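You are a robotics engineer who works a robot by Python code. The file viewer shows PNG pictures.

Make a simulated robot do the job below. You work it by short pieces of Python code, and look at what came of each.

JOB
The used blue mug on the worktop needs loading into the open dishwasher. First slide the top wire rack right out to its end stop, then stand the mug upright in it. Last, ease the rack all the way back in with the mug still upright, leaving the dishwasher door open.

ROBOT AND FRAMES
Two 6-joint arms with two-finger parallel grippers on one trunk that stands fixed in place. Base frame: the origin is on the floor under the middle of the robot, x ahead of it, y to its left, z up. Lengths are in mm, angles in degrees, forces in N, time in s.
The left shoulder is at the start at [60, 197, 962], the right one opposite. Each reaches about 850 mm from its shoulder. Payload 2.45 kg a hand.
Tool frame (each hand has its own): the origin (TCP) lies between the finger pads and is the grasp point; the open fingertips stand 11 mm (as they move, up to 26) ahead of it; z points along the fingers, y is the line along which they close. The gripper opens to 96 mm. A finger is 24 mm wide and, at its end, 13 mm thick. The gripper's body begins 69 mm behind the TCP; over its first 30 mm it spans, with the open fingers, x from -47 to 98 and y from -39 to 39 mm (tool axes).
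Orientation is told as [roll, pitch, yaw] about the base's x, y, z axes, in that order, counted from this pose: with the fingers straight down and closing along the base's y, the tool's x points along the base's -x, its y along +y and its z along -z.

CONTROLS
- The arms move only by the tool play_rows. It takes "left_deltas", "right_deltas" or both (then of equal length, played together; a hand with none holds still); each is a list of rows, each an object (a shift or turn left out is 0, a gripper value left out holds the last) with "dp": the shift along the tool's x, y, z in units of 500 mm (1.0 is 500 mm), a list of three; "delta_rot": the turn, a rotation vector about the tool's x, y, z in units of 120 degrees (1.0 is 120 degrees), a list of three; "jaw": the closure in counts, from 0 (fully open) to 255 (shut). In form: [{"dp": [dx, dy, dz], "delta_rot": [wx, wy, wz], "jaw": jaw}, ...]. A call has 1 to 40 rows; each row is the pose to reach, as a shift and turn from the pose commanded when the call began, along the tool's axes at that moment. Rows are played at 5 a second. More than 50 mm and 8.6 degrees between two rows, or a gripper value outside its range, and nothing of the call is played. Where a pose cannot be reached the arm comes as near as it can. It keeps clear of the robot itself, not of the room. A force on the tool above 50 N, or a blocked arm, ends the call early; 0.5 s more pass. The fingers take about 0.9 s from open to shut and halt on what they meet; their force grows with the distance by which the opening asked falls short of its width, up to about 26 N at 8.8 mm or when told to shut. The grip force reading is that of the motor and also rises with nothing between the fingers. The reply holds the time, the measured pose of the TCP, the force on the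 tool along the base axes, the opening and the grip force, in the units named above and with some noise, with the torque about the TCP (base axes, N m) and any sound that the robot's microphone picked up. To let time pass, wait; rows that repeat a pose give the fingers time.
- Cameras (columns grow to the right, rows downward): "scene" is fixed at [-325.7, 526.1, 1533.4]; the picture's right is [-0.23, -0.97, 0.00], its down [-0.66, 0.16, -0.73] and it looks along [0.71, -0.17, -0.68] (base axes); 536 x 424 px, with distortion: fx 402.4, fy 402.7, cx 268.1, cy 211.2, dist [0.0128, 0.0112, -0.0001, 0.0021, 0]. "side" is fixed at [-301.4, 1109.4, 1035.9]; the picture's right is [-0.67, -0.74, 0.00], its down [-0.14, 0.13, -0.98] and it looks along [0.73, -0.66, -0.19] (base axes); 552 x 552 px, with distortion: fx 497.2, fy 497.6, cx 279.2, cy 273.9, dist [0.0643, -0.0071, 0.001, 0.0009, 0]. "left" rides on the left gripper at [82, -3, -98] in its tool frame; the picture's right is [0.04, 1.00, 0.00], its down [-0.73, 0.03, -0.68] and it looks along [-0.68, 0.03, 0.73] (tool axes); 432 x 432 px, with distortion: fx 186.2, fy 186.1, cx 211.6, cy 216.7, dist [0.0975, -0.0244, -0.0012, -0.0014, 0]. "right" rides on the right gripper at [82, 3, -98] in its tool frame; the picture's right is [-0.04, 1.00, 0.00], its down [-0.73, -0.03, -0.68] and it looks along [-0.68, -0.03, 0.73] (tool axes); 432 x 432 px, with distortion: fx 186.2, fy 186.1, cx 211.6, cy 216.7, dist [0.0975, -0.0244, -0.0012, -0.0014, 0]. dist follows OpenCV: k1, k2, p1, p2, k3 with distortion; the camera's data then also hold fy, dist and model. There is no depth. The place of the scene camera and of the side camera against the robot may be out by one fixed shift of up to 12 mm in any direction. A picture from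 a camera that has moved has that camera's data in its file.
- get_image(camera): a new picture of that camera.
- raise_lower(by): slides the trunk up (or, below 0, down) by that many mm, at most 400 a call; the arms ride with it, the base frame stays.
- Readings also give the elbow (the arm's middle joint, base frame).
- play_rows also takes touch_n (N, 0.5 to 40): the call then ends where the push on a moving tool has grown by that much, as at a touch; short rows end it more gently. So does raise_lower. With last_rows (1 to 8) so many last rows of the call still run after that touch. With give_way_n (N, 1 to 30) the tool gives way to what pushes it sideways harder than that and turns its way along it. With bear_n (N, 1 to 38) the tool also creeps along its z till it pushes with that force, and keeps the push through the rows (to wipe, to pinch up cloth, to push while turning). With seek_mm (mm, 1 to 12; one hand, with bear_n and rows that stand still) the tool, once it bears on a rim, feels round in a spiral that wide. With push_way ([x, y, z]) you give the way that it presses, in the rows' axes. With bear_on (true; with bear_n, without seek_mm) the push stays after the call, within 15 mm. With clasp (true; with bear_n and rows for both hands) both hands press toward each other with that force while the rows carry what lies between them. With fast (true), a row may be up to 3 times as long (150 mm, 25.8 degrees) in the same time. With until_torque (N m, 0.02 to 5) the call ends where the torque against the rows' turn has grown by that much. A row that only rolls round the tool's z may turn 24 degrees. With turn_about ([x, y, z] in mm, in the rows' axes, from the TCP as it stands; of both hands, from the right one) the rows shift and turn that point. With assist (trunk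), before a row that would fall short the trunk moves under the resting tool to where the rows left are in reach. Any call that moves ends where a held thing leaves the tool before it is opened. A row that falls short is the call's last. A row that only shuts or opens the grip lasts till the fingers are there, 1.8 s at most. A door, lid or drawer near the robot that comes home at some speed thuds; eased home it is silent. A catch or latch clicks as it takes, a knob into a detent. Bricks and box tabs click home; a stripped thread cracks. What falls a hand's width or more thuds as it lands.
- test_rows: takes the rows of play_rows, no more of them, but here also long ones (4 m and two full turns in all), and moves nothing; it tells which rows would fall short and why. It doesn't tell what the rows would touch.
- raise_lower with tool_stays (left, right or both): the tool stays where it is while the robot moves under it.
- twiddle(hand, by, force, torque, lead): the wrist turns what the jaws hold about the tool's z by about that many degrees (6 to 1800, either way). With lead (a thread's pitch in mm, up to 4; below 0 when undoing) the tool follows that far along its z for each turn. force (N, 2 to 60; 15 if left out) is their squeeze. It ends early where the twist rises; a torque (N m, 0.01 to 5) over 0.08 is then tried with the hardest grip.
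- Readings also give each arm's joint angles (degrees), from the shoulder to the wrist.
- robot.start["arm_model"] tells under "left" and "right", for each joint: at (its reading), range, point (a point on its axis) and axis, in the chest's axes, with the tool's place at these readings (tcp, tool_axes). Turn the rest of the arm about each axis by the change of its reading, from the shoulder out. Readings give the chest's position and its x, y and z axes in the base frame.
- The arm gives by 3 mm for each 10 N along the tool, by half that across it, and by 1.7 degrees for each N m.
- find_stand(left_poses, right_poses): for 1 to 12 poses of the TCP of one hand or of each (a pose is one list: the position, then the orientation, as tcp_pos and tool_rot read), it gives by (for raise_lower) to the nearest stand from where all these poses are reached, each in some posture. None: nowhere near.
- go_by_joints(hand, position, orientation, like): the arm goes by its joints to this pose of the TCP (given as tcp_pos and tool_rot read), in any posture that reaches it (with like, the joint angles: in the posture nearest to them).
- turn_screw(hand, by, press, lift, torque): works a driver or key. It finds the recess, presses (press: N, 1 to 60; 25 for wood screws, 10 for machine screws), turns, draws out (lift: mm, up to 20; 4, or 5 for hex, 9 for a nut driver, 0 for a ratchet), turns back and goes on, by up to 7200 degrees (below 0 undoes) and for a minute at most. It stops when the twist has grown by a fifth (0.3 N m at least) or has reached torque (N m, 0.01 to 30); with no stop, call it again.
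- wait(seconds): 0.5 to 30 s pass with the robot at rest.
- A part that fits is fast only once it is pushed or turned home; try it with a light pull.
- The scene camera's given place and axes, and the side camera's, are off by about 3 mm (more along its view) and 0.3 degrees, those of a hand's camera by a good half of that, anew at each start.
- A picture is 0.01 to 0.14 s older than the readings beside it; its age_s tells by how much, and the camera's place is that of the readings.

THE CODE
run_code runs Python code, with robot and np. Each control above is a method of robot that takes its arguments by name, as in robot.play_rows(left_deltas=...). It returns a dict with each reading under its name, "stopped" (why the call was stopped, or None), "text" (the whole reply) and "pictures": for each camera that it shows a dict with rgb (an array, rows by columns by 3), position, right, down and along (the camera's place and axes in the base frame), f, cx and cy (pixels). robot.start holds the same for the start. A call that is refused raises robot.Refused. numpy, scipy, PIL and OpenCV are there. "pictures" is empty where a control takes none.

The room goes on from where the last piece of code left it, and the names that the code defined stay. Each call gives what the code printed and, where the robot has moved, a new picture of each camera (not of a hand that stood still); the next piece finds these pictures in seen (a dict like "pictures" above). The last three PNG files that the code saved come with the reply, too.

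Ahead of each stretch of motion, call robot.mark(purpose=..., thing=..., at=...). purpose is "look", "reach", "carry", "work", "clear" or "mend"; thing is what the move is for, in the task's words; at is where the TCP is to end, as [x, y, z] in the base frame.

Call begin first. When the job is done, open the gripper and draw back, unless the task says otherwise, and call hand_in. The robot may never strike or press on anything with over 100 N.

Request:
begin()

```text
The code runs in /workdir/runs/start0.
time_s: 0.0
left_tcp_pos: [314.9, 446.5, 1183.6]
left_tool_rot: [0.0, 0.0, 0.1]
left_contact_force: [-1.0, 1.4, 0.7]
left_ft_torque: [0.02, -0.01, 0.0]
left_finger_gap: 95.9
left_grip_force: 0.1
left_joint angles: [17.8, -0.3, 0.0, 61.6, -20.4, 111.0, -26.4]
left_elbow: [92.4, 324.4, 1273.4]
right_tcp_pos: [371.2, 8.4, 1161.9]
right_tool_rot: [0.0, -0.1, 0.0]
right_contact_force: [0.3, 0.3, 0.3]
right_ft_torque: [0.0, 0.02, 0.02]
right_finger_gap: 95.9
right_grip_force: 0.1
right_joint angles: [-47.4, 25.1, 0.0, 64.2, -13.9, 105.3, 45.4]
right_elbow: [175.2, -176.4, 1277.4]
trunk travel left (down, up): [-437.0, 153.0]
chest position: [0.3, -0.5, 960.7]
chest axes: [[1.0, 0.0004, -0.0004], [-0.0004, 1.0, 0.0], [0.0004, 0.0, 1.0]]
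at 0 s; pictures: scene, right, left, side
```

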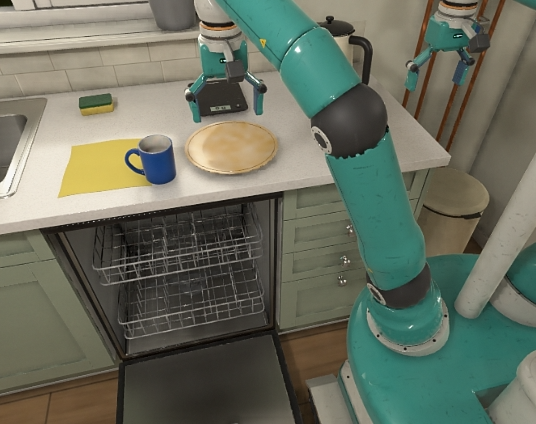

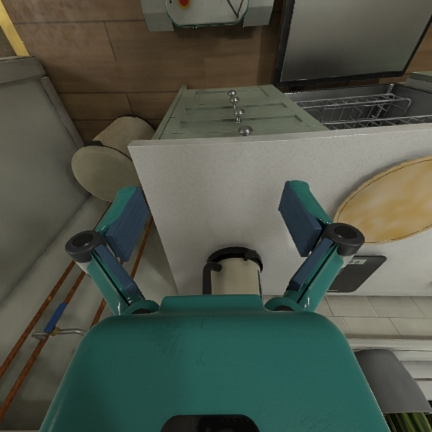

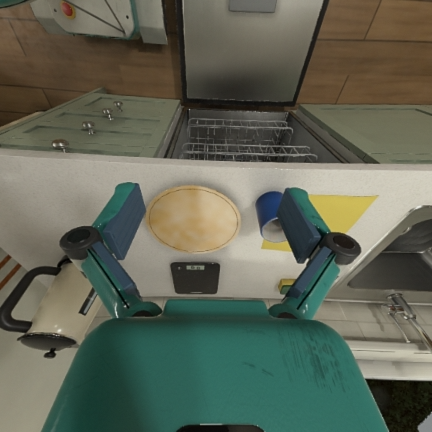

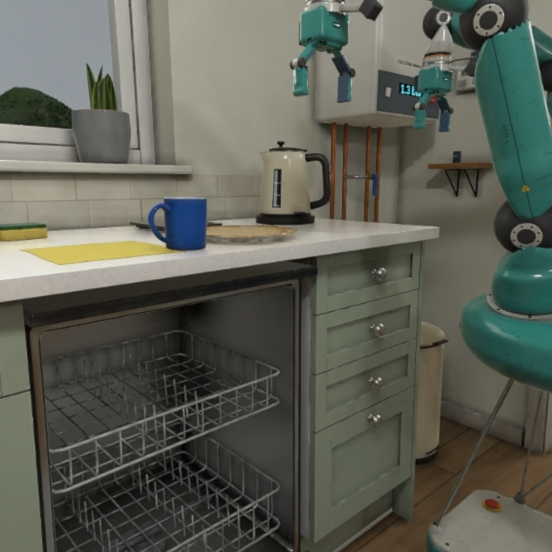

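```python
import cv2, json
from PIL import Image
S=robot.start
print(S.keys())
for k,v in S['pictures'].items():
    print(k,{a:b for a,b in v.items() if a!='rgb'})
print(json.dumps(S['arm_model'],default=str))
def crop(p,box,scale,name):
    im=Image.fromarray(p['rgb']).crop(box)
    im=im.resize((int(im.width*scale),int(im.height*scale)),Image.LANCZOS)
    im.save(name)
P0=S['pictures']
crop(P0['scene'],(40,110,320,370),4,'a.png')
crop(P0['side'],(0,180,340,552),3,'b.png')
crop(P0['left'],(140,70,380,270),5,'c.png')
```

```text
dict_keys(['stopped', 'text', 'time_s', 'left_tcp_pos', 'left_tool_rot', 'left_contact_force', 'left_ft_torque', 'left_finger_gap', 'left_grip_force', 'left_joint angles', 'left_elbow', 'right_tcp_pos', 'right_tool_rot', 'right_contact_force', 'right_ft_torque', 'right_finger_gap', 'right_grip_force', 'right_joint angles', 'right_elbow', 'trunk travel left (down, up)', 'chest position', 'chest axes', 'pictures', 'arm_model'])
scene {'position': array([-325.7,  526.1, 1533.4]), 'right': array([-0.2289, -0.9734,  0.    ]), 'down': array([-0.6644,  0.1562, -0.7308]), 'along': array([ 0.7114, -0.1673, -0.6826]), 'f': 402.4, 'cx': 268.1, 'cy': 211.2, 'fy': 402.7, 'dist': array([ 0.0128,  0.0112, -0.0001,  0.0021,  0.    ]), 'model': 'radial', 'age_s': 0.068}
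right {'position': array([ 290.3,   12.5, 1260.5]), 'right': array([3.890e-02, 9.992e-01, 3.000e-04]), 'down': array([ 0.7342, -0.0288,  0.6783]), 'along': array([ 0.6778, -0.0261, -0.7348]), 'f': 186.2, 'cx': 211.6, 'cy': 216.7, 'fy': 186.1, 'dist': array([ 0.0975, -0.0244, -0.0012, -0.0014,  0.    ]), 'model': 'radial', 'age_s': 0.024}
left {'position': array([ 233.9,  442.5, 1282.5]), 'right': array([-0.0415,  0.9991, -0.    ]), 'down': array([0.734 , 0.0305, 0.6785]), 'along': array([ 0.6779,  0.0281, -0.7347]), 'f': 186.2, 'cx': 211.6, 'cy': 216.7, 'fy': 186.1, 'dist': array([ 0.0975, -0.0244, -0.0012, -0.0014,  0.    ]), 'model': 'radial', 'age_s': 0.042}
side {'position': array([-301.4, 1109.4, 1035.9]), 'right': array([-0.6734, -0.7393,  0.    ]), 'down': array([-0.1387,  0.1264, -0.9822]), 'along': array([ 0.7261, -0.6614, -0.1877]), 'f': 497.2, 'cx': 279.2, 'cy': 273.9, 'fy': 497.6, 'dist': array([ 0.0643, -0.0071,  0.001 ,  0.0009,  0.    ]), 'model': 'radial', 'age_s': 0.052}
{"left": {"at": [17.76, -0.33, 0.0, 61.65, -20.43, 111.01, -26.36], "range": [[-129.0, 129.0], [-84.0, 118.0], [0.0, 0.0], [2.0, 147.0], [-164.0, 164.0], [-115.0, 115.0], [-172.0, 172.0]], "point": [[59.7, 142.9, -147.0], [59.6, 197.2, 1.5], [59.1, 231.4, 95.9], [91.5, 321.6, 312.7], [151.5, 365.4, 376.5], [313.5, 446.1, 446.2], [313.6, 446.0, 376.2]], "axis": [[-0.0004, 0.3429, 0.9394], [-0.3049, 0.8946, -0.3266], [0.0, 0.0, 0.0], [-0.3049, 0.8946, -0.3266], [-0.8354, -0.416, -0.3594], [-0.4454, 0.8953, -0.0009], [-0.0012, 0.0004, 1.0]], "slides": [false, false, false, false, false, false, false], "tcp": [313.8, 446.0, 224.6], "tool_axes": [[-1.0, -0.0015, -0.0012], [-0.0015, 1.0, -0.0004], [0.0012, -0.0004, -1.0]]}, "right": {"at": [-47.42, 25.14, 0.0, 64.16, -13.91, 105.3, 45.43], "range":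 [[-129.0, 129.0], [-84.0, 118.0], [0.0, 0.0], [2.0, 147.0], [-164.0, 164.0], [-115.0, 115.0], [-172.0, 172.0]], "point": [[59.7, -143.0, -147.0], [59.6, -197.2, 1.5], [88.5, -198.9, 97.7], [177.5, -175.4, 316.1], [239.0, -125.1, 373.4], [370.2, 8.2, 424.7], [370.2, 8.2, 354.7]], "axis": [[0.0004, 0.3429, -0.9394], [-0.7364, 0.6356, 0.2318], [0.0, 0.0, 0.0], [-0.7364, 0.6356, 0.2318], [0.6765, 0.6874, 0.2642], [-0.7127, 0.7015, -0.0001], [0.0003, 0.0001, -1.0]], "slides": [false, false, false, false, false, false, false], "tcp": [370.2, 8.2, 203.1], "tool_axes": [[-1.0, -0.0005, -0.0003], [-0.0005, 1.0, 0.0001], [0.0003, 0.0001, -1.0]]}}
at 0 s; pictures: a.png, b.png, c.png
```

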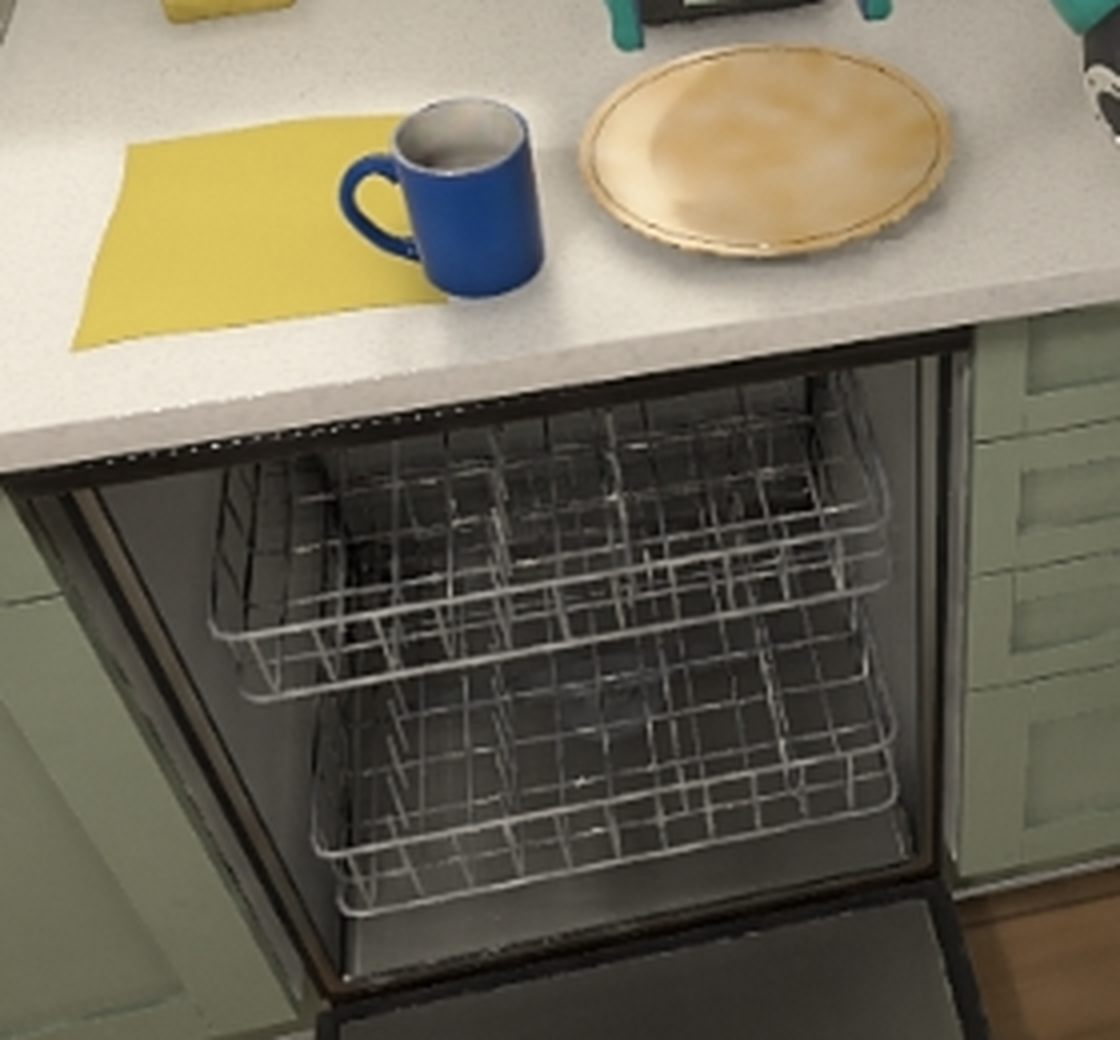

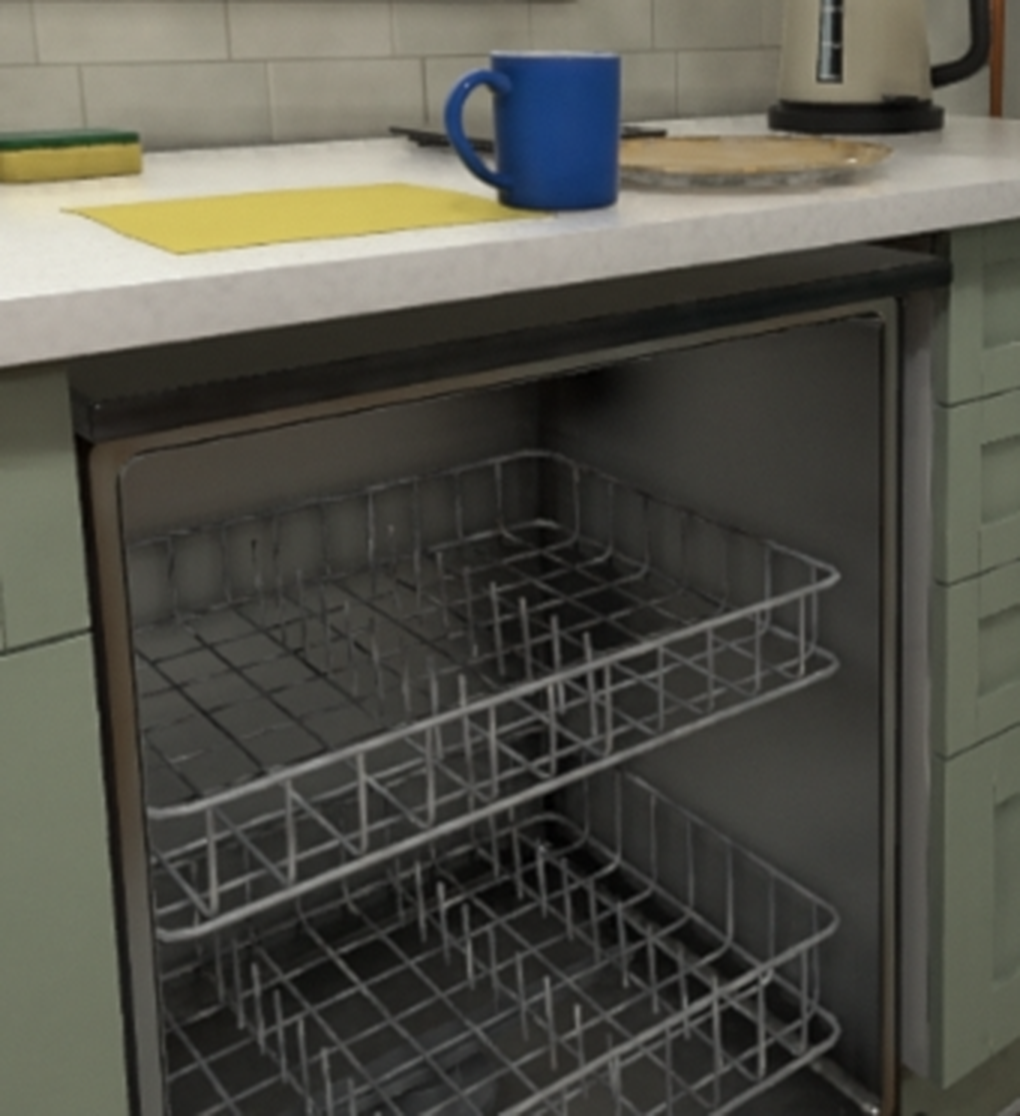

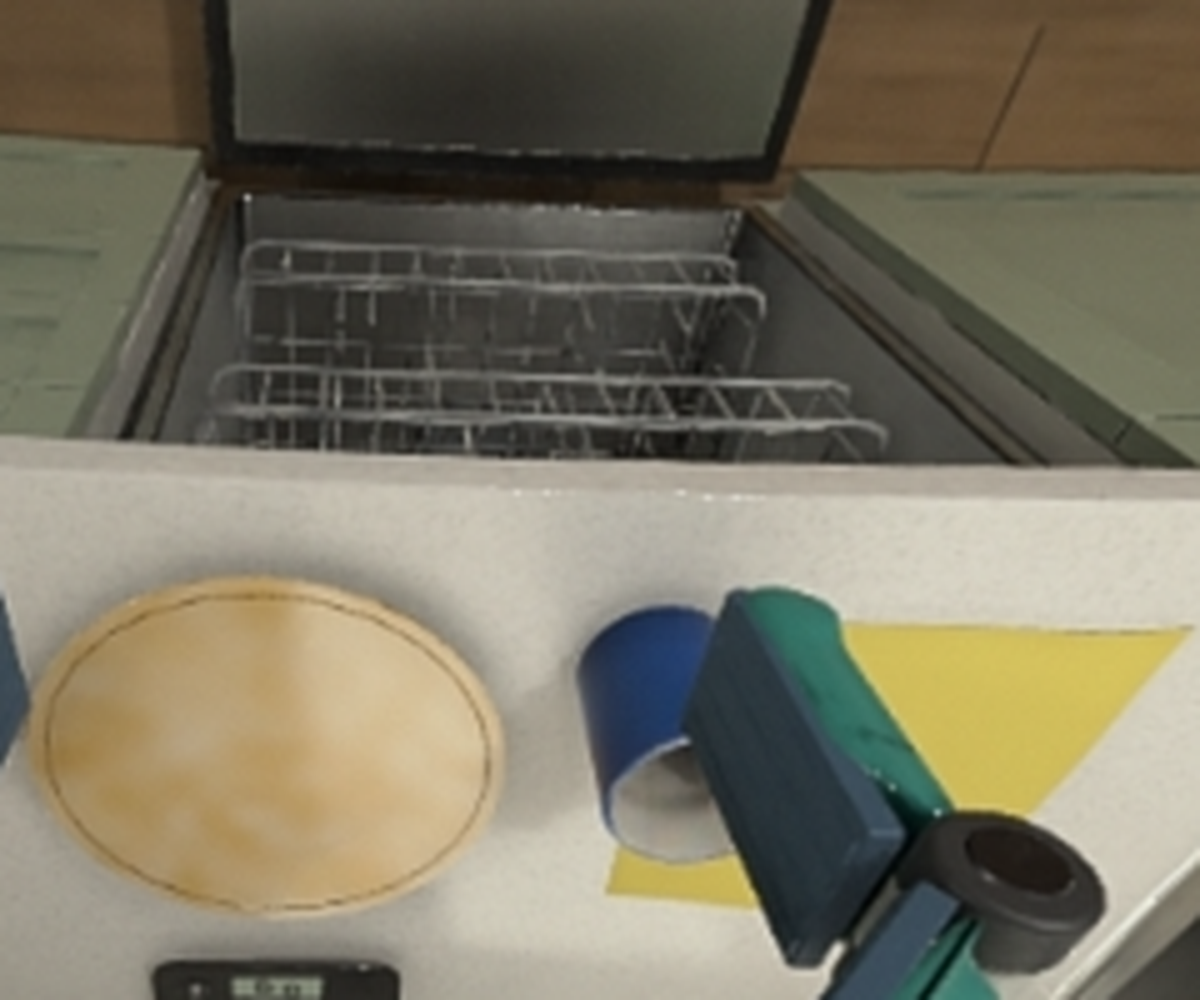

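```python
def KD(p):
    return np.array([[p['f'],0,p['cx']],[0,p.get('fy',p['f']),p['cy']],[0,0,1.]]),np.array(p['dist'],float)
def Rc(p):
    return np.array([p['right'],p['down'],p['along']],float)
def ray(p,u,v):
    K,D=KD(p)
    x=cv2.undistortPointsIter(np.array([[[u,v]]],float),K,D,None,None,(3,100,1e-9))[0,0]
    d=Rc(p).T@np.array([x[0],x[1],1.]); return np.array(p['position'],float),d/np.linalg.norm(d)
def proj(p,X):
    X=np.atleast_2d(np.array(X,float)); K,D=KD(p)
    Y=(X-np.array(p['position']))@Rc(p).T
    return cv2.projectPoints(Y,np.zeros(3),np.zeros(3),K,D)[0][:,0]
def tri(*obs):
    A=np.zeros((3,3));b=np.zeros(3);rs=[]
    for p,u,v in obs:
        o,d=ray(p,u,v);M=np.eye(3)-np.outer(d,d);A+=M;b+=M@o;rs.append((o,M))
    X=np.linalg.solve(A,b)
    return X.round(1),[round(float(np.linalg.norm(M@(X-o))),1) for o,M in rs]
def onz(p,u,v,z,ax=2):
    o,d=ray(p,u,v);return (o+d*(z-o[ax])/d[ax]).round(1)
sc,sd,lf,rt=P0['scene'],P0['side'],P0['left'],P0['right']
A=lambda x,y:(sc,40+x/4-.5,110+y/4-.5)
B=lambda x,y:(sd,x/3-.5,180+y/3-.5)
C=lambda x,y:(lf,140+x/5-.5,70+y/5-.5)
print('cloth near-left corner',tri(A(73,350),B(180,254),C(1192,627)))
print('cloth far-left corner',tri(A(128,145),B(62,210)))
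print('cloth far right',tri(B(395,183),C(607,893)))
print('mug rim centre',tri(A(460,137),B(556,54)),tri(A(460,137),B(556,54),C(690,800)))
print('rack top right corner',tri(A(880,520),B(836,575),C(205,420)))
print('rack top left corner',tri(A(218,635),C(880,428)))
print('rack bot right corner',tri(A(882,585),B(834,662),C(220,372)))
print('rack bot left corner',tri(A(248,697),B(160,935),C(845,385)))
print('counter corner',tri((sc,450,156),(sd,438,227),(rt,128,146)))
```

```text
cloth near-left corner (array([493.1, 846.3, 905.6]), [1.7, 1.4, 2.1])
cloth far-left corner (array([709.7, 839.8, 905.2]), [0.8, 0.8])
cloth far right (array([712.9, 621.3, 904.5]), [1.3, 1.3])
mug rim centre (array([ 517.2,  603.4, 1001.1]), [0.1, 0.1]) (array([523.9, 600.5, 999.7]), [4.2, 1.6, 3.3])
rack top right corner (array([552. , 340.6, 575.3]), [8.6, 3.7, 7.0])
rack top left corner (array([549.9, 862.1, 570.7]), [2.0, 2.0])
rack bot right corner (array([546.3, 344.1, 502.2]), [6.3, 1.5, 5.2])
rack bot left corner (array([547.3, 861.4, 499.3]), [0.7, 4.6, 4.0])
counter corner (array([ 430.7, -151.3,  902.9]), [0.4, 1.6, 1.5])
at 0 s; pictures: none, as the robot has not moved
```

```python
def avg(cam,n=6):
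    ps=[robot.get_image(camera=cam)['pictures'][cam] for _ in range(n)]
    p=dict(ps[-1]); p['rgb']=np.mean([q['rgb'].astype(float) for q in ps],0).round().astype(np.uint8)
    for k in ['position','right','down','along']:
        p[k]=np.mean([q[k] for q in ps],0)
    return p
sc,sd,lf,rt=[avg(c) for c in ['scene','side','left','right']]
def cropg(p,box,scale,name,gamma=1.0,pts=None,lines=None):
    a=(255*(p['rgb']/255.)**gamma).astype(np.uint8)
    im=Image.fromarray(a).crop(box)
    im=np.array(im.resize((int(im.width*scale),int(im.height*scale)),Image.BICUBIC))
    f=lambda X:((proj(p,X)+.5-np.array(box[:2]))*scale)
    if pts is not None:
        for q in f(pts): cv2.circle(im,(int(q[0]),int(q[1])),3,(255,0,0),-1)
    if lines is not None:
        for L in lines:
            cv2.polylines(im,[(f(L)*16).astype(np.int32)],False,(255,0,0),1,cv2.LINE_AA,4)
    Image.fromarray(im).save(name)
cropg(sc,(80,190,280,300),7,'a.png',.7)
cropg(sd,(30,320,290,510),5,'b.png',.7)
cropg(lf,(170,110,330,175),9,'c.png',.7)
print(lf['position'],P0['left']['position'])
```

```text
[ 233.9  442.5 1282.5] [ 233.9  442.5 1282.5]
at 0 s; pictures: a.png, b.png, c.png
```

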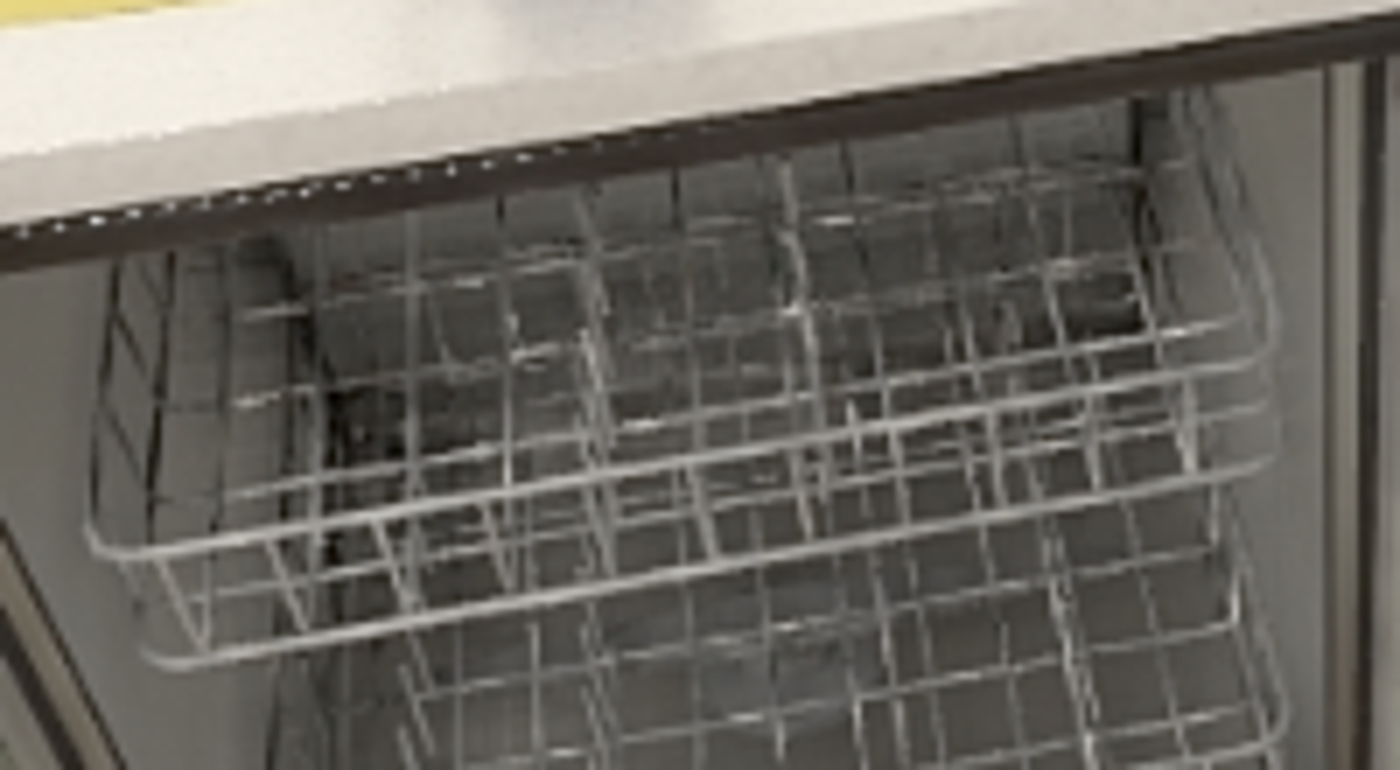

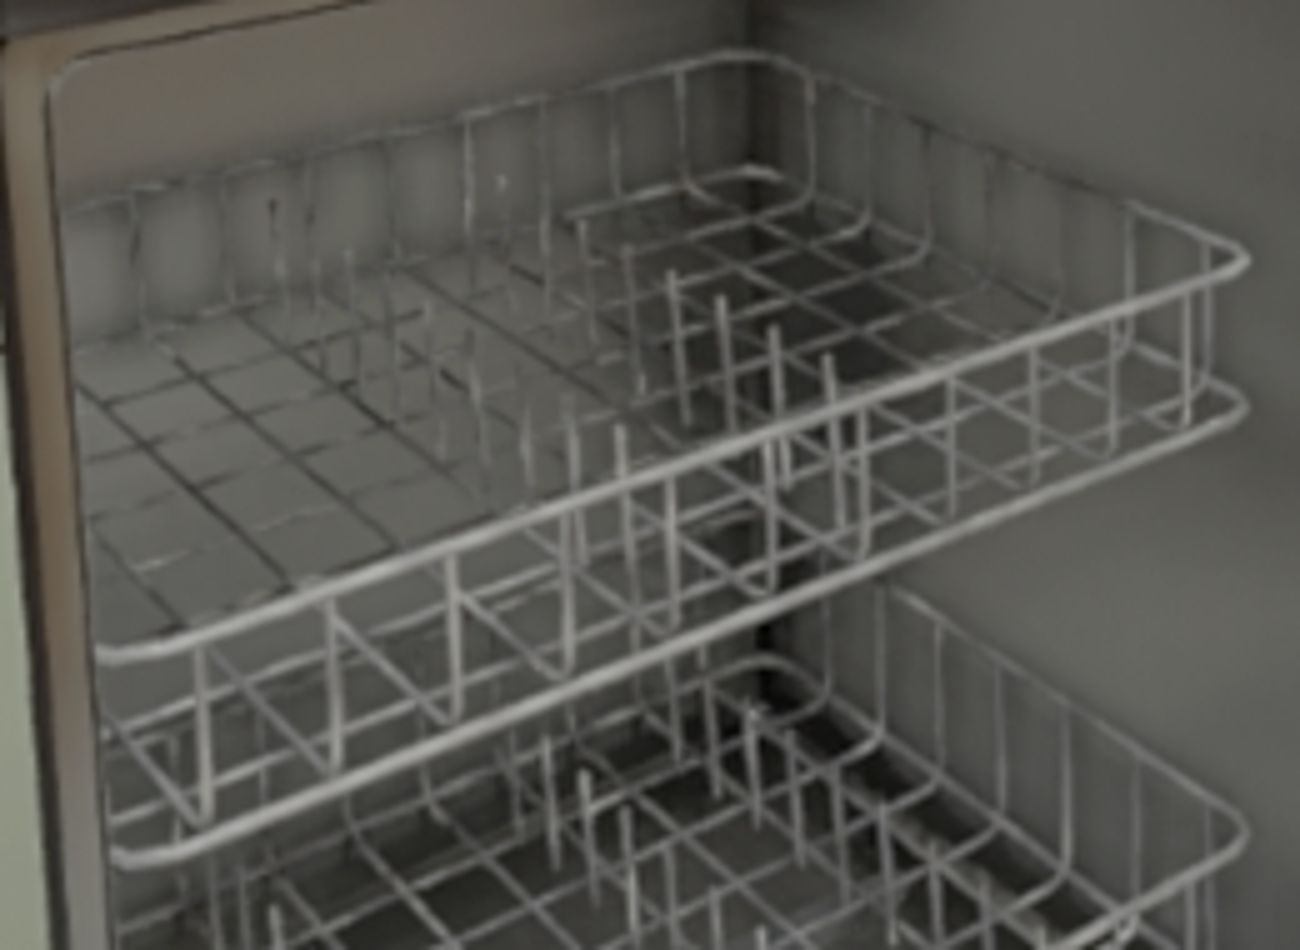

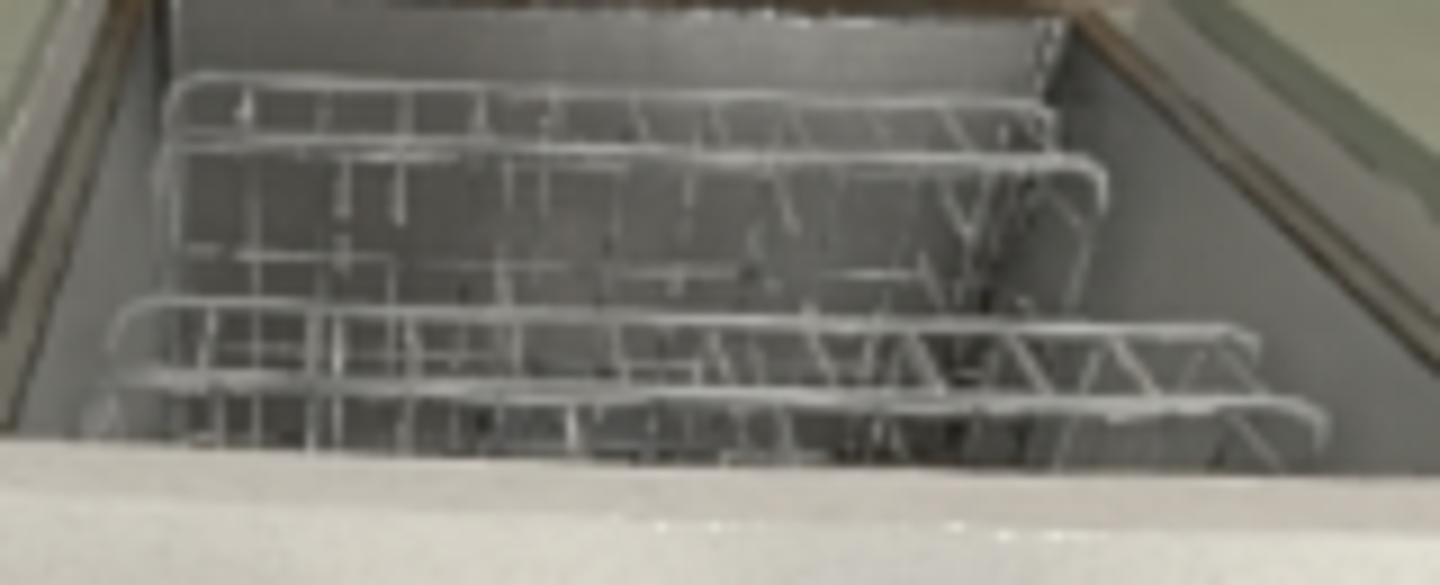

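```python
A=lambda x,y:(sc,80+x/7-.5,190+y/7-.5)
B=lambda x,y:(sd,30+x/5-.5,320+y/5-.5)
C=lambda x,y:(lf,170+x/9-.5,110+y/9-.5)
a=[(157,553),(265,535),(373,515),(480,496),(583,477),(688,458),(790,438),(890,420),(988,402),(1087,384),(1184,366)]
b=[(200,640),(329,592),(451,548),(565,507),(668,470),(768,435),(862,402),(950,371),(1033,341),(1114,313),(1187,287)]
c=[(1263,404),(1158,403),(1052,401),(945,398),(840,395),(735,392),(627,388),(520,385),(413,383),(308,381),(200,379)]
for i in range(11): print(i,tri(A(*a[i]),B(*b[i])),tri(A(*a[i]),B(*b[i]),C(*c[i])))
print('lower rail',onz(*B(560,693),533,0),onz(*A(700,572),533,0))
print('wire bottom',tri(A(205,645),B(205,825)),tri(A(1190,470),B(1185,425)))
print('back corner top',onz(*B(745,53),572),onz(*B(680,68),572),onz(*B(810,75),572),onz(*B(868,100),572),onz(*B(928,122),572),onz(*B(992,148),572),onz(*B(1132,205),572))
for q in [(0,224),(150,203),(300,181),(440,158)]: print(onz(sc,*q,904))
print('counter edge left cam', onz(*C(700,527),904),onz(*C(1100,537),904),onz(*C(100,503),904))
print('counter edge scene',onz(*A(440,90),904),onz(*A(50,150),904), 'lower edge', onz(*A(490,160),430,0))
```

```text
0 (array([537.4, 837.3, 578. ]), [1.1, 1.1]) (array([543. , 836.5, 574.2]), [3.0, 1.7, 2.0])
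1 (array([536.9, 792.6, 578.5]), [0.7, 0.7]) (array([542.7, 791.7, 574.8]), [2.9, 1.7, 2.1])
2 (array([537.5, 747.1, 578.4]), [0.9, 0.9]) (array([542.5, 746.2, 575.3]), [2.5, 1.8, 1.9])
3 (array([537.7, 701.6, 578.3]), [1.0, 1.0]) (array([542.3, 700.4, 575.5]), [2.4, 1.7, 1.8])
4 (array([538.7, 657.1, 577.9]), [1.0, 1.0]) (array([542.7, 655.7, 575.3]), [2.4, 1.4, 1.6])
5 (array([539.6, 611.2, 577.3]), [1.1, 1.1]) (array([542.7, 610. , 575.3]), [1.9, 1.5, 1.2])
6 (array([540.4, 565.6, 577.2]), [1.7, 1.7]) (array([543.1, 564. , 575.2]), [2.6, 1.6, 1.5])
7 (array([540.3, 520.5, 577.4]), [1.9, 1.9]) (array([543.5, 518.4, 575. ]), [3.2, 1.7, 2.0])
8 (array([539.9, 475.9, 578.2]), [2.2, 2.2]) (array([544.1, 472.8, 575.2]), [4.0, 2.0, 2.7])
9 (array([539.3, 430.2, 578.8]), [2.7, 2.7]) (array([544.2, 427. , 575.7]), [4.1, 3.0, 2.4])
10 (array([540.4, 384.9, 578.4]), [2.8, 2.8]) (array([545.7, 381.1, 575. ]), [4.4, 3.0, 2.8])
lower rail [533.  708.5 505.6] [533.  617.4 508. ]
wire bottom (array([544.3, 837.1, 504.9]), [0.6, 0.6]) (array([539.6, 385.5, 508.7]), [1.1, 1.1])
back corner top [1015.3  334.9  572. ] [1015.6  380.   572. ] [949.6 329.5 572. ] [885.7 330.6 572. ] [829.1 327.6 572. ] [768.7 327.1 572. ] [648.6 326.1 572. ]
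[425.5 957.6 904. ]
[421.  634.9 904. ]
[419.2 269.3 904. ]
[ 427.1 -119.1  904. ]
counter edge left cam [433.5 529.8 904. ] [433.6 627.4 904. ] [433.3 383.  904. ]
counter edge scene [427.4 652.3 904. ] [426.3 776.6 904. ] lower edge [430.  643.  867.5]
at 0 s; pictures: none, as the robot has not moved
```

```python
cropg(sc,(110,60,290,200),7,'a.png',.9)
cropg(sd,(280,0,470,140),7,'b.png',.9)
cropg(sd,(135,185,225,260),12,'c.png',.9)
for h in ['left','right']:
    t=np.array(S[h+'_tcp_pos'])
    for s in (1,-1):
        X=t+[0,s*54.5,-11]
        print(h,s,(proj(sc,X)+.5-[110,60])*7,(proj(sd,X)+.5-[280,0])*7, proj(sc,X))
```

```text
left 1 [[623.04744506 399.49028567]] [[146.2738476  657.99544282]] [[198.50677787 116.57004081]]
left -1 [[1047.92593936  349.64922509]] [[449.92240805 705.05561966]] [[259.20370562 109.4498893 ]]
right 1 [[2099.83672092  193.31612711]] [[971.4062562  893.62811177]] [[409.47667442  87.11658959]]
right -1 [[2434.74301019  153.09479141]] [[1146.60062086  912.80888963]] [[457.32043003  81.37068449]]
at 0 s; pictures: a.png, b.png, c.png
```

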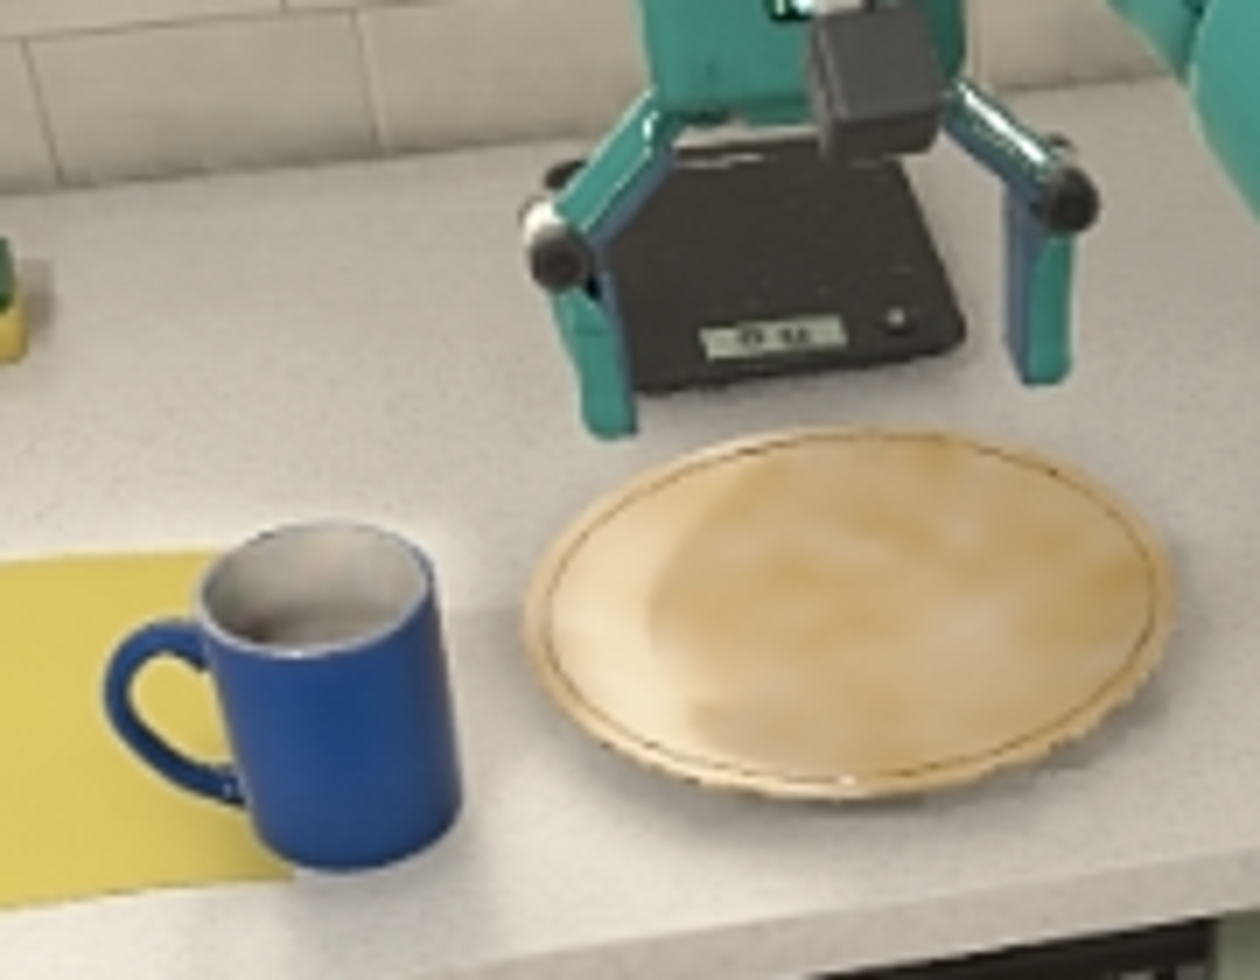

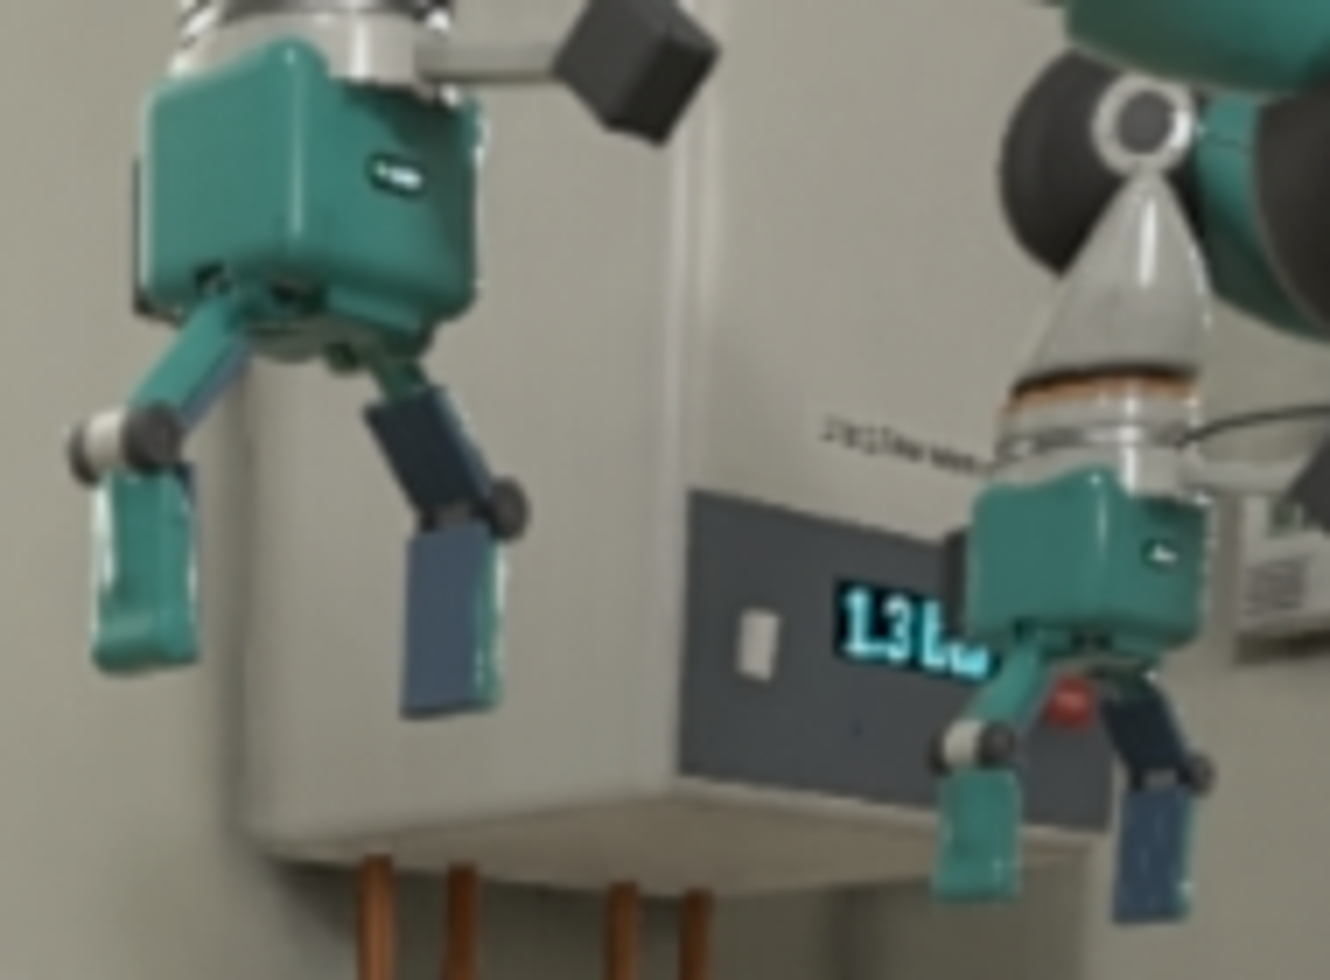

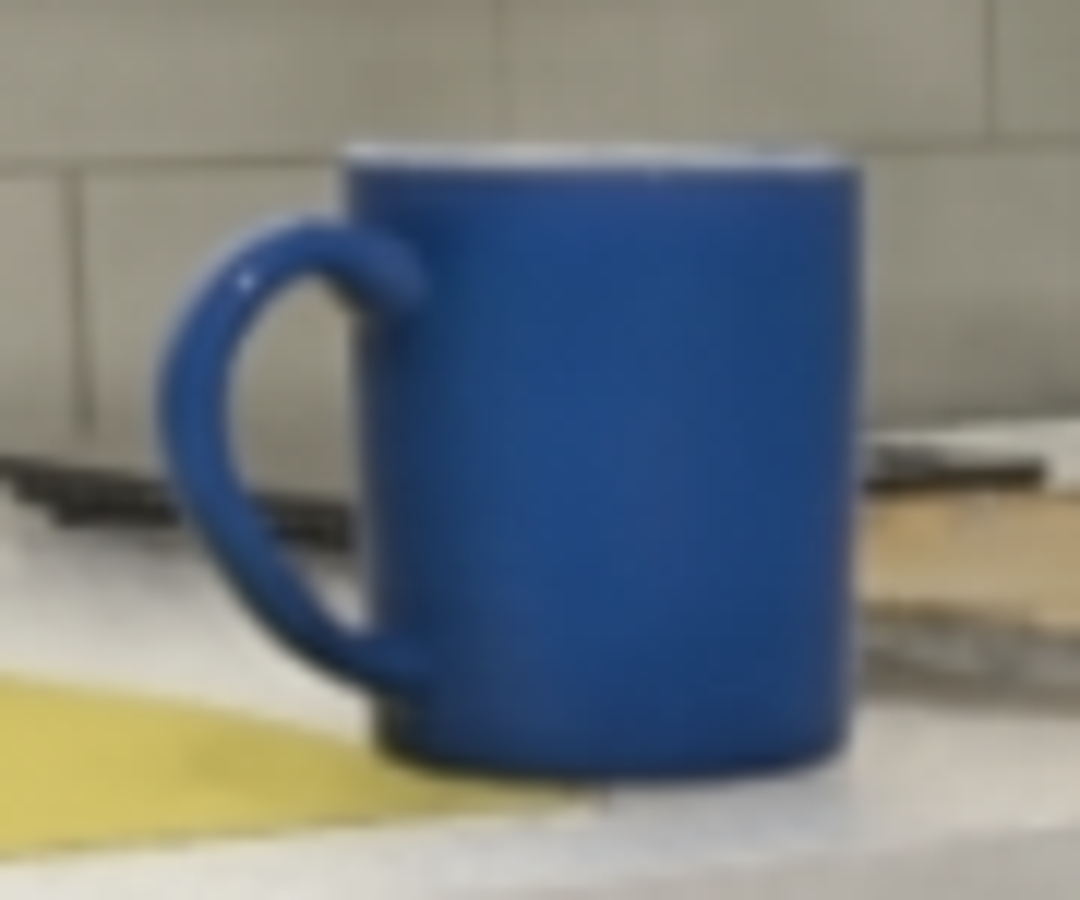

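```python
from scipy.spatial.transform import Rotation as Ro, Slerp
from scipy.optimize import least_squares
A=lambda x,y:(sc,110+x/7-.5,60+y/7-.5)
B=lambda x,y:(sd,135+x/12-.5,185+y/12-.5)
print('rim c',tri(A(316,588),B(602,158)))
rim=np.array([onz(*A(*q),1001) for q in [(196,600),(325,519),(436,575),(295,658),(230,548),(400,630)]]);print(rim)
r=least_squares(lambda v:np.hypot(rim[:,0]-v[0],rim[:,1]-v[1])-v[2],[517,603,40]);print(r.x)
print('handle outer',tri(A(118,688),B(195,405)))
print('cloth corner',tri(A(295,878),B(608,797)))
B=lambda x,y:(sd,x/3-.5,180+y/3-.5)
A=lambda x,y:(sc,40+x/4-.5,110+y/4-.5)
print('opening top right',tri(A(918,360),B(883,318)), onz(*B(883,318),320,1), onz(*B(125,462),900,1), onz(*B(90,440),915,1),onz(*B(950,285),305,1))
print('drawer corner',tri(A(975,443),B(950,404)))
B=lambda x,y:(sd,30+x/5-.5,320+y/5-.5)
for t,b_ in [((672,272),(686,422)),((828,355),(843,535)),((620,428),(634,622)),((582,222),(594,365))]:
    X=onz(*B(*b_),506);print('tine',X,onz(*B(*t),X[1],1))
M=S['arm_model']['left']
R0=np.diag([-1.,1,-1])
def rpy2R(r): return Ro.from_euler('xyz',r,degrees=True).as_matrix()@R0
def R2rpy(R): return Ro.from_matrix(R@R0.T).as_euler('xyz',degrees=True)
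chest=np.array(S['chest position'])
def fk(q,ch=None):
    ch=chest if ch is None else ch
    R=np.eye(3);t=np.zeros(3);pts=[]
    for i in range(7):
        p=np.array(M['point'][i]);a=np.array(M['axis'][i]);pts.append(R@p+t+ch)
        if i==2: continue
        Ri=Ro.from_rotvec(a/np.linalg.norm(a)*np.radians(q[i]-M['at'][i])).as_matrix()
        t=R@(p-Ri@p)+t;R=R@Ri
    return R@np.array(M['tcp'])+t+ch,R@np.array(M['tool_axes']).T,np.array(pts)
def ik(p,R,q0,ch=None):
    ix=[0,1,3,4,5,6]
    def f(v):
        q=np.zeros(7);q[ix]=v;a,b,_=fk(q,ch)
        return np.r_[a-p,200*Ro.from_matrix(b@R.T).as_rotvec()]
    r=least_squares(f,np.array(q0,float)[ix]);q=np.zeros(7);q[ix]=r.x
    return q,np.linalg.norm(r.fun)
def Rrack(dn):
    z=np.array([np.cos(np.radians(dn)),0,-np.sin(np.radians(dn))]);x=np.array([0,-1.,0]);return np.c_[x,np.cross(z,x),z]
def Rmug(yaw,dn): return Ro.from_euler('z',yaw,degrees=True).as_matrix()@Ro.from_euler('y',-(90-dn),degrees=True).as_matrix()@R0
for dn in (35,45):
    q=np.array(M['at']);Ra=rpy2R([0,0,0]);sl=Slerp([0,1],Ro.from_matrix([Ra,Rrack(dn)]))
    for s in np.linspace(0,1,6):
        p=np.array([315,446,1184])*(1-s)+s*np.array([380,587,700]);q,e=ik(p,sl(s).as_matrix(),q);print(p,q.round(),round(e,1),fk(q)[2][[3,5]].round().tolist())
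    for x in (541,450,350,250,150,50):
        q,e=ik(np.array([x,587,576]),Rrack(dn),q);print(dn,x,q.round(),round(e,1),fk(q)[2][[3,4,5]].round().tolist())
```

```text
rim c (array([ 518.5,  603. , 1000.8]), [0.2, 0.2])
[[ 520.3  642.6 1001. ]
 [ 561.5  598.9 1001. ]
 [ 517.2  563.3 1001. ]
 [ 478.4  611.  1001. ]
 [ 550.2  631.2 1001. ]
 [ 486.8  576.8 1001. ]]
[519.59051674 602.89631504  41.1758962 ]
handle outer (array([522.1, 674.3, 967.1]), [2.2, 2.2])
cloth corner (array([483.4, 628.5, 906.7]), [1.0, 1.0])
opening top right (array([496.4, 332.9, 793.7]), [4.2, 4.2]) [514.5 320.  791.5] [422.3 900.  822.2] [417.8 915.  837. ] [457.7 305.  823.8]
drawer corner (array([466.1, 295. , 728.1]), [0.6, 0.6])
tine [706.8 555.2 506. ] [714.6 555.2 579.1]
tine [562.4 561.2 506. ] [570.4 561.2 586. ]
tine [559.7 662.6 506. ] [564.9 662.6 587.6]
tine [795.7 556.2 506. ] [801.6 556.2 579.9]
[ 315.  446. 1184.] [ 18.  -0.   0.  62. -20. 111. -26.] 0.0 [[92.0, 321.0, 1273.0], [315.0, 446.0, 1406.0]]
[ 328.   474.2 1087.2] [ 36.  -4.   0.  83.  -4.  86. -22.] 0.0 [[71.0, 319.0, 1276.0], [291.0, 502.0, 1304.0]]
[341.  502.4 990.4] [ 51.  -1.   0.  97.  12.  64. -25.] 0.0 [[80.0, 335.0, 1268.0], [262.0, 545.0, 1193.0]]
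[354.  530.6 893.6] [ 61.   9.   0. 107.  35.  48. -36.] 0.0 [[102.0, 380.0, 1242.0], [233.0, 573.0, 1075.0]]
[367.  558.8 796.8] [ 68.  24.   0. 109.  67.  41. -58.] 0.0 [[123.0, 442.0, 1184.0], [211.0, 586.0, 952.0]]
[380. 587. 700.] [ 71.  42.   0. 105.  96.  46. -74.] 0.0 [[139.0, 496.0, 1093.0], [198.0, 587.0, 827.0]]
35 541 [ 57.  71.   0.  67.  99.  36. -62.] 0.0 [[240.0, 480.0, 942.0], [288.0, 534.0, 875.0], [359.0, 587.0, 703.0]]
35 450 [ 65.  65.   0.  83. 103.  43. -75.] 0.0 [[192.0, 506.0, 968.0], [225.0, 554.0, 889.0], [268.0, 587.0, 703.0]]
35 350 [ 77.  61.   0.  93.  98.  49. -83.] 0.0 [[132.0, 525.0, 981.0], [149.0, 568.0, 895.0], [168.0, 587.0, 703.0]]
35 250 [ 89.  60.   0.  96.  88.  55. -85.] 0.0 [[66.0, 532.0, 985.0], [67.0, 574.0, 897.0], [68.0, 587.0, 703.0]]
35 150 [101.  61.   0.  94.  76.  60. -84.] 0.0 [[-1.0, 527.0, 983.0], [-15.0, 570.0, 896.0], [-32.0, 587.0, 703.0]]
35 50 [113.  64.   0.  85.  65.  67. -80.] 0.0 [[-63.0, 510.0, 971.0], [-93.0, 557.0, 891.0], [-132.0, 587.0, 703.0]]
[ 315.  446. 1184.] [ 18.  -0.   0.  62. -20. 111. -26.] 0.0 [[92.0, 321.0, 1273.0], [315.0, 446.0, 1406.0]]
[ 328.   474.2 1087.2] [ 35.  -3.   0.  82.  -7.  86. -19.] 0.0 [[73.0, 320.0, 1275.0], [297.0, 497.0, 1305.0]]
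[341.  502.4 990.4] [ 48.  -0.   0.  96.   6.  65. -18.] 0.0 [[83.0, 335.0, 1268.0], [275.0, 537.0, 1199.0]]
[354.  530.6 893.6] [ 58.   8.   0. 105.  25.  46. -24.] 0.0 [[105.0, 375.0, 1244.0], [253.0, 565.0, 1088.0]]
[367.  558.8 796.8] [ 64.  22.   0. 108.  55.  34. -42.] 0.0 [[129.0, 431.0, 1194.0], [234.0, 581.0, 973.0]]
[380. 587. 700.] [ 68.  38.   0. 105.  89.  34. -64.] 0.0 [[148.0, 484.0, 1114.0], [223.0, 587.0, 857.0]]
45 541 [ 54.  68.   0.  67.  85.  26. -46.] 0.0 [[250.0, 474.0, 961.0], [303.0, 529.0, 899.0], [384.0, 587.0, 733.0]]
45 450 [ 62.  61.   0.  84.  97.  31. -68.] 0.0 [[204.0, 500.0, 991.0], [242.0, 549.0, 916.0], [293.0, 587.0, 733.0]]
45 350 [ 73.  57.   0.  95.  97.  38. -79.] 0.0 [[146.0, 519.0, 1008.0], [167.0, 564.0, 923.0], [193.0, 587.0, 733.0]]
45 250 [ 86.  55.   0. 100.  89.  43. -83.] 0.0 [[82.0, 529.0, 1014.0], [87.0, 571.0, 926.0], [93.0, 587.0, 733.0]]
45 150 [ 99.  55.   0.  99.  77.  49. -83.] 0.0 [[16.0, 527.0, 1013.0], [6.0, 570.0, 926.0], [-7.0, 587.0, 733.0]]
45 50 [111.  58.   0.  92.  65.  56. -80.] 0.0 [[-46.0, 513.0, 1004.0], [-73.0, 559.0, 922.0], [-107.0, 587.0, 733.0]]
at 0 s; pictures: none, as the robot has not moved
```

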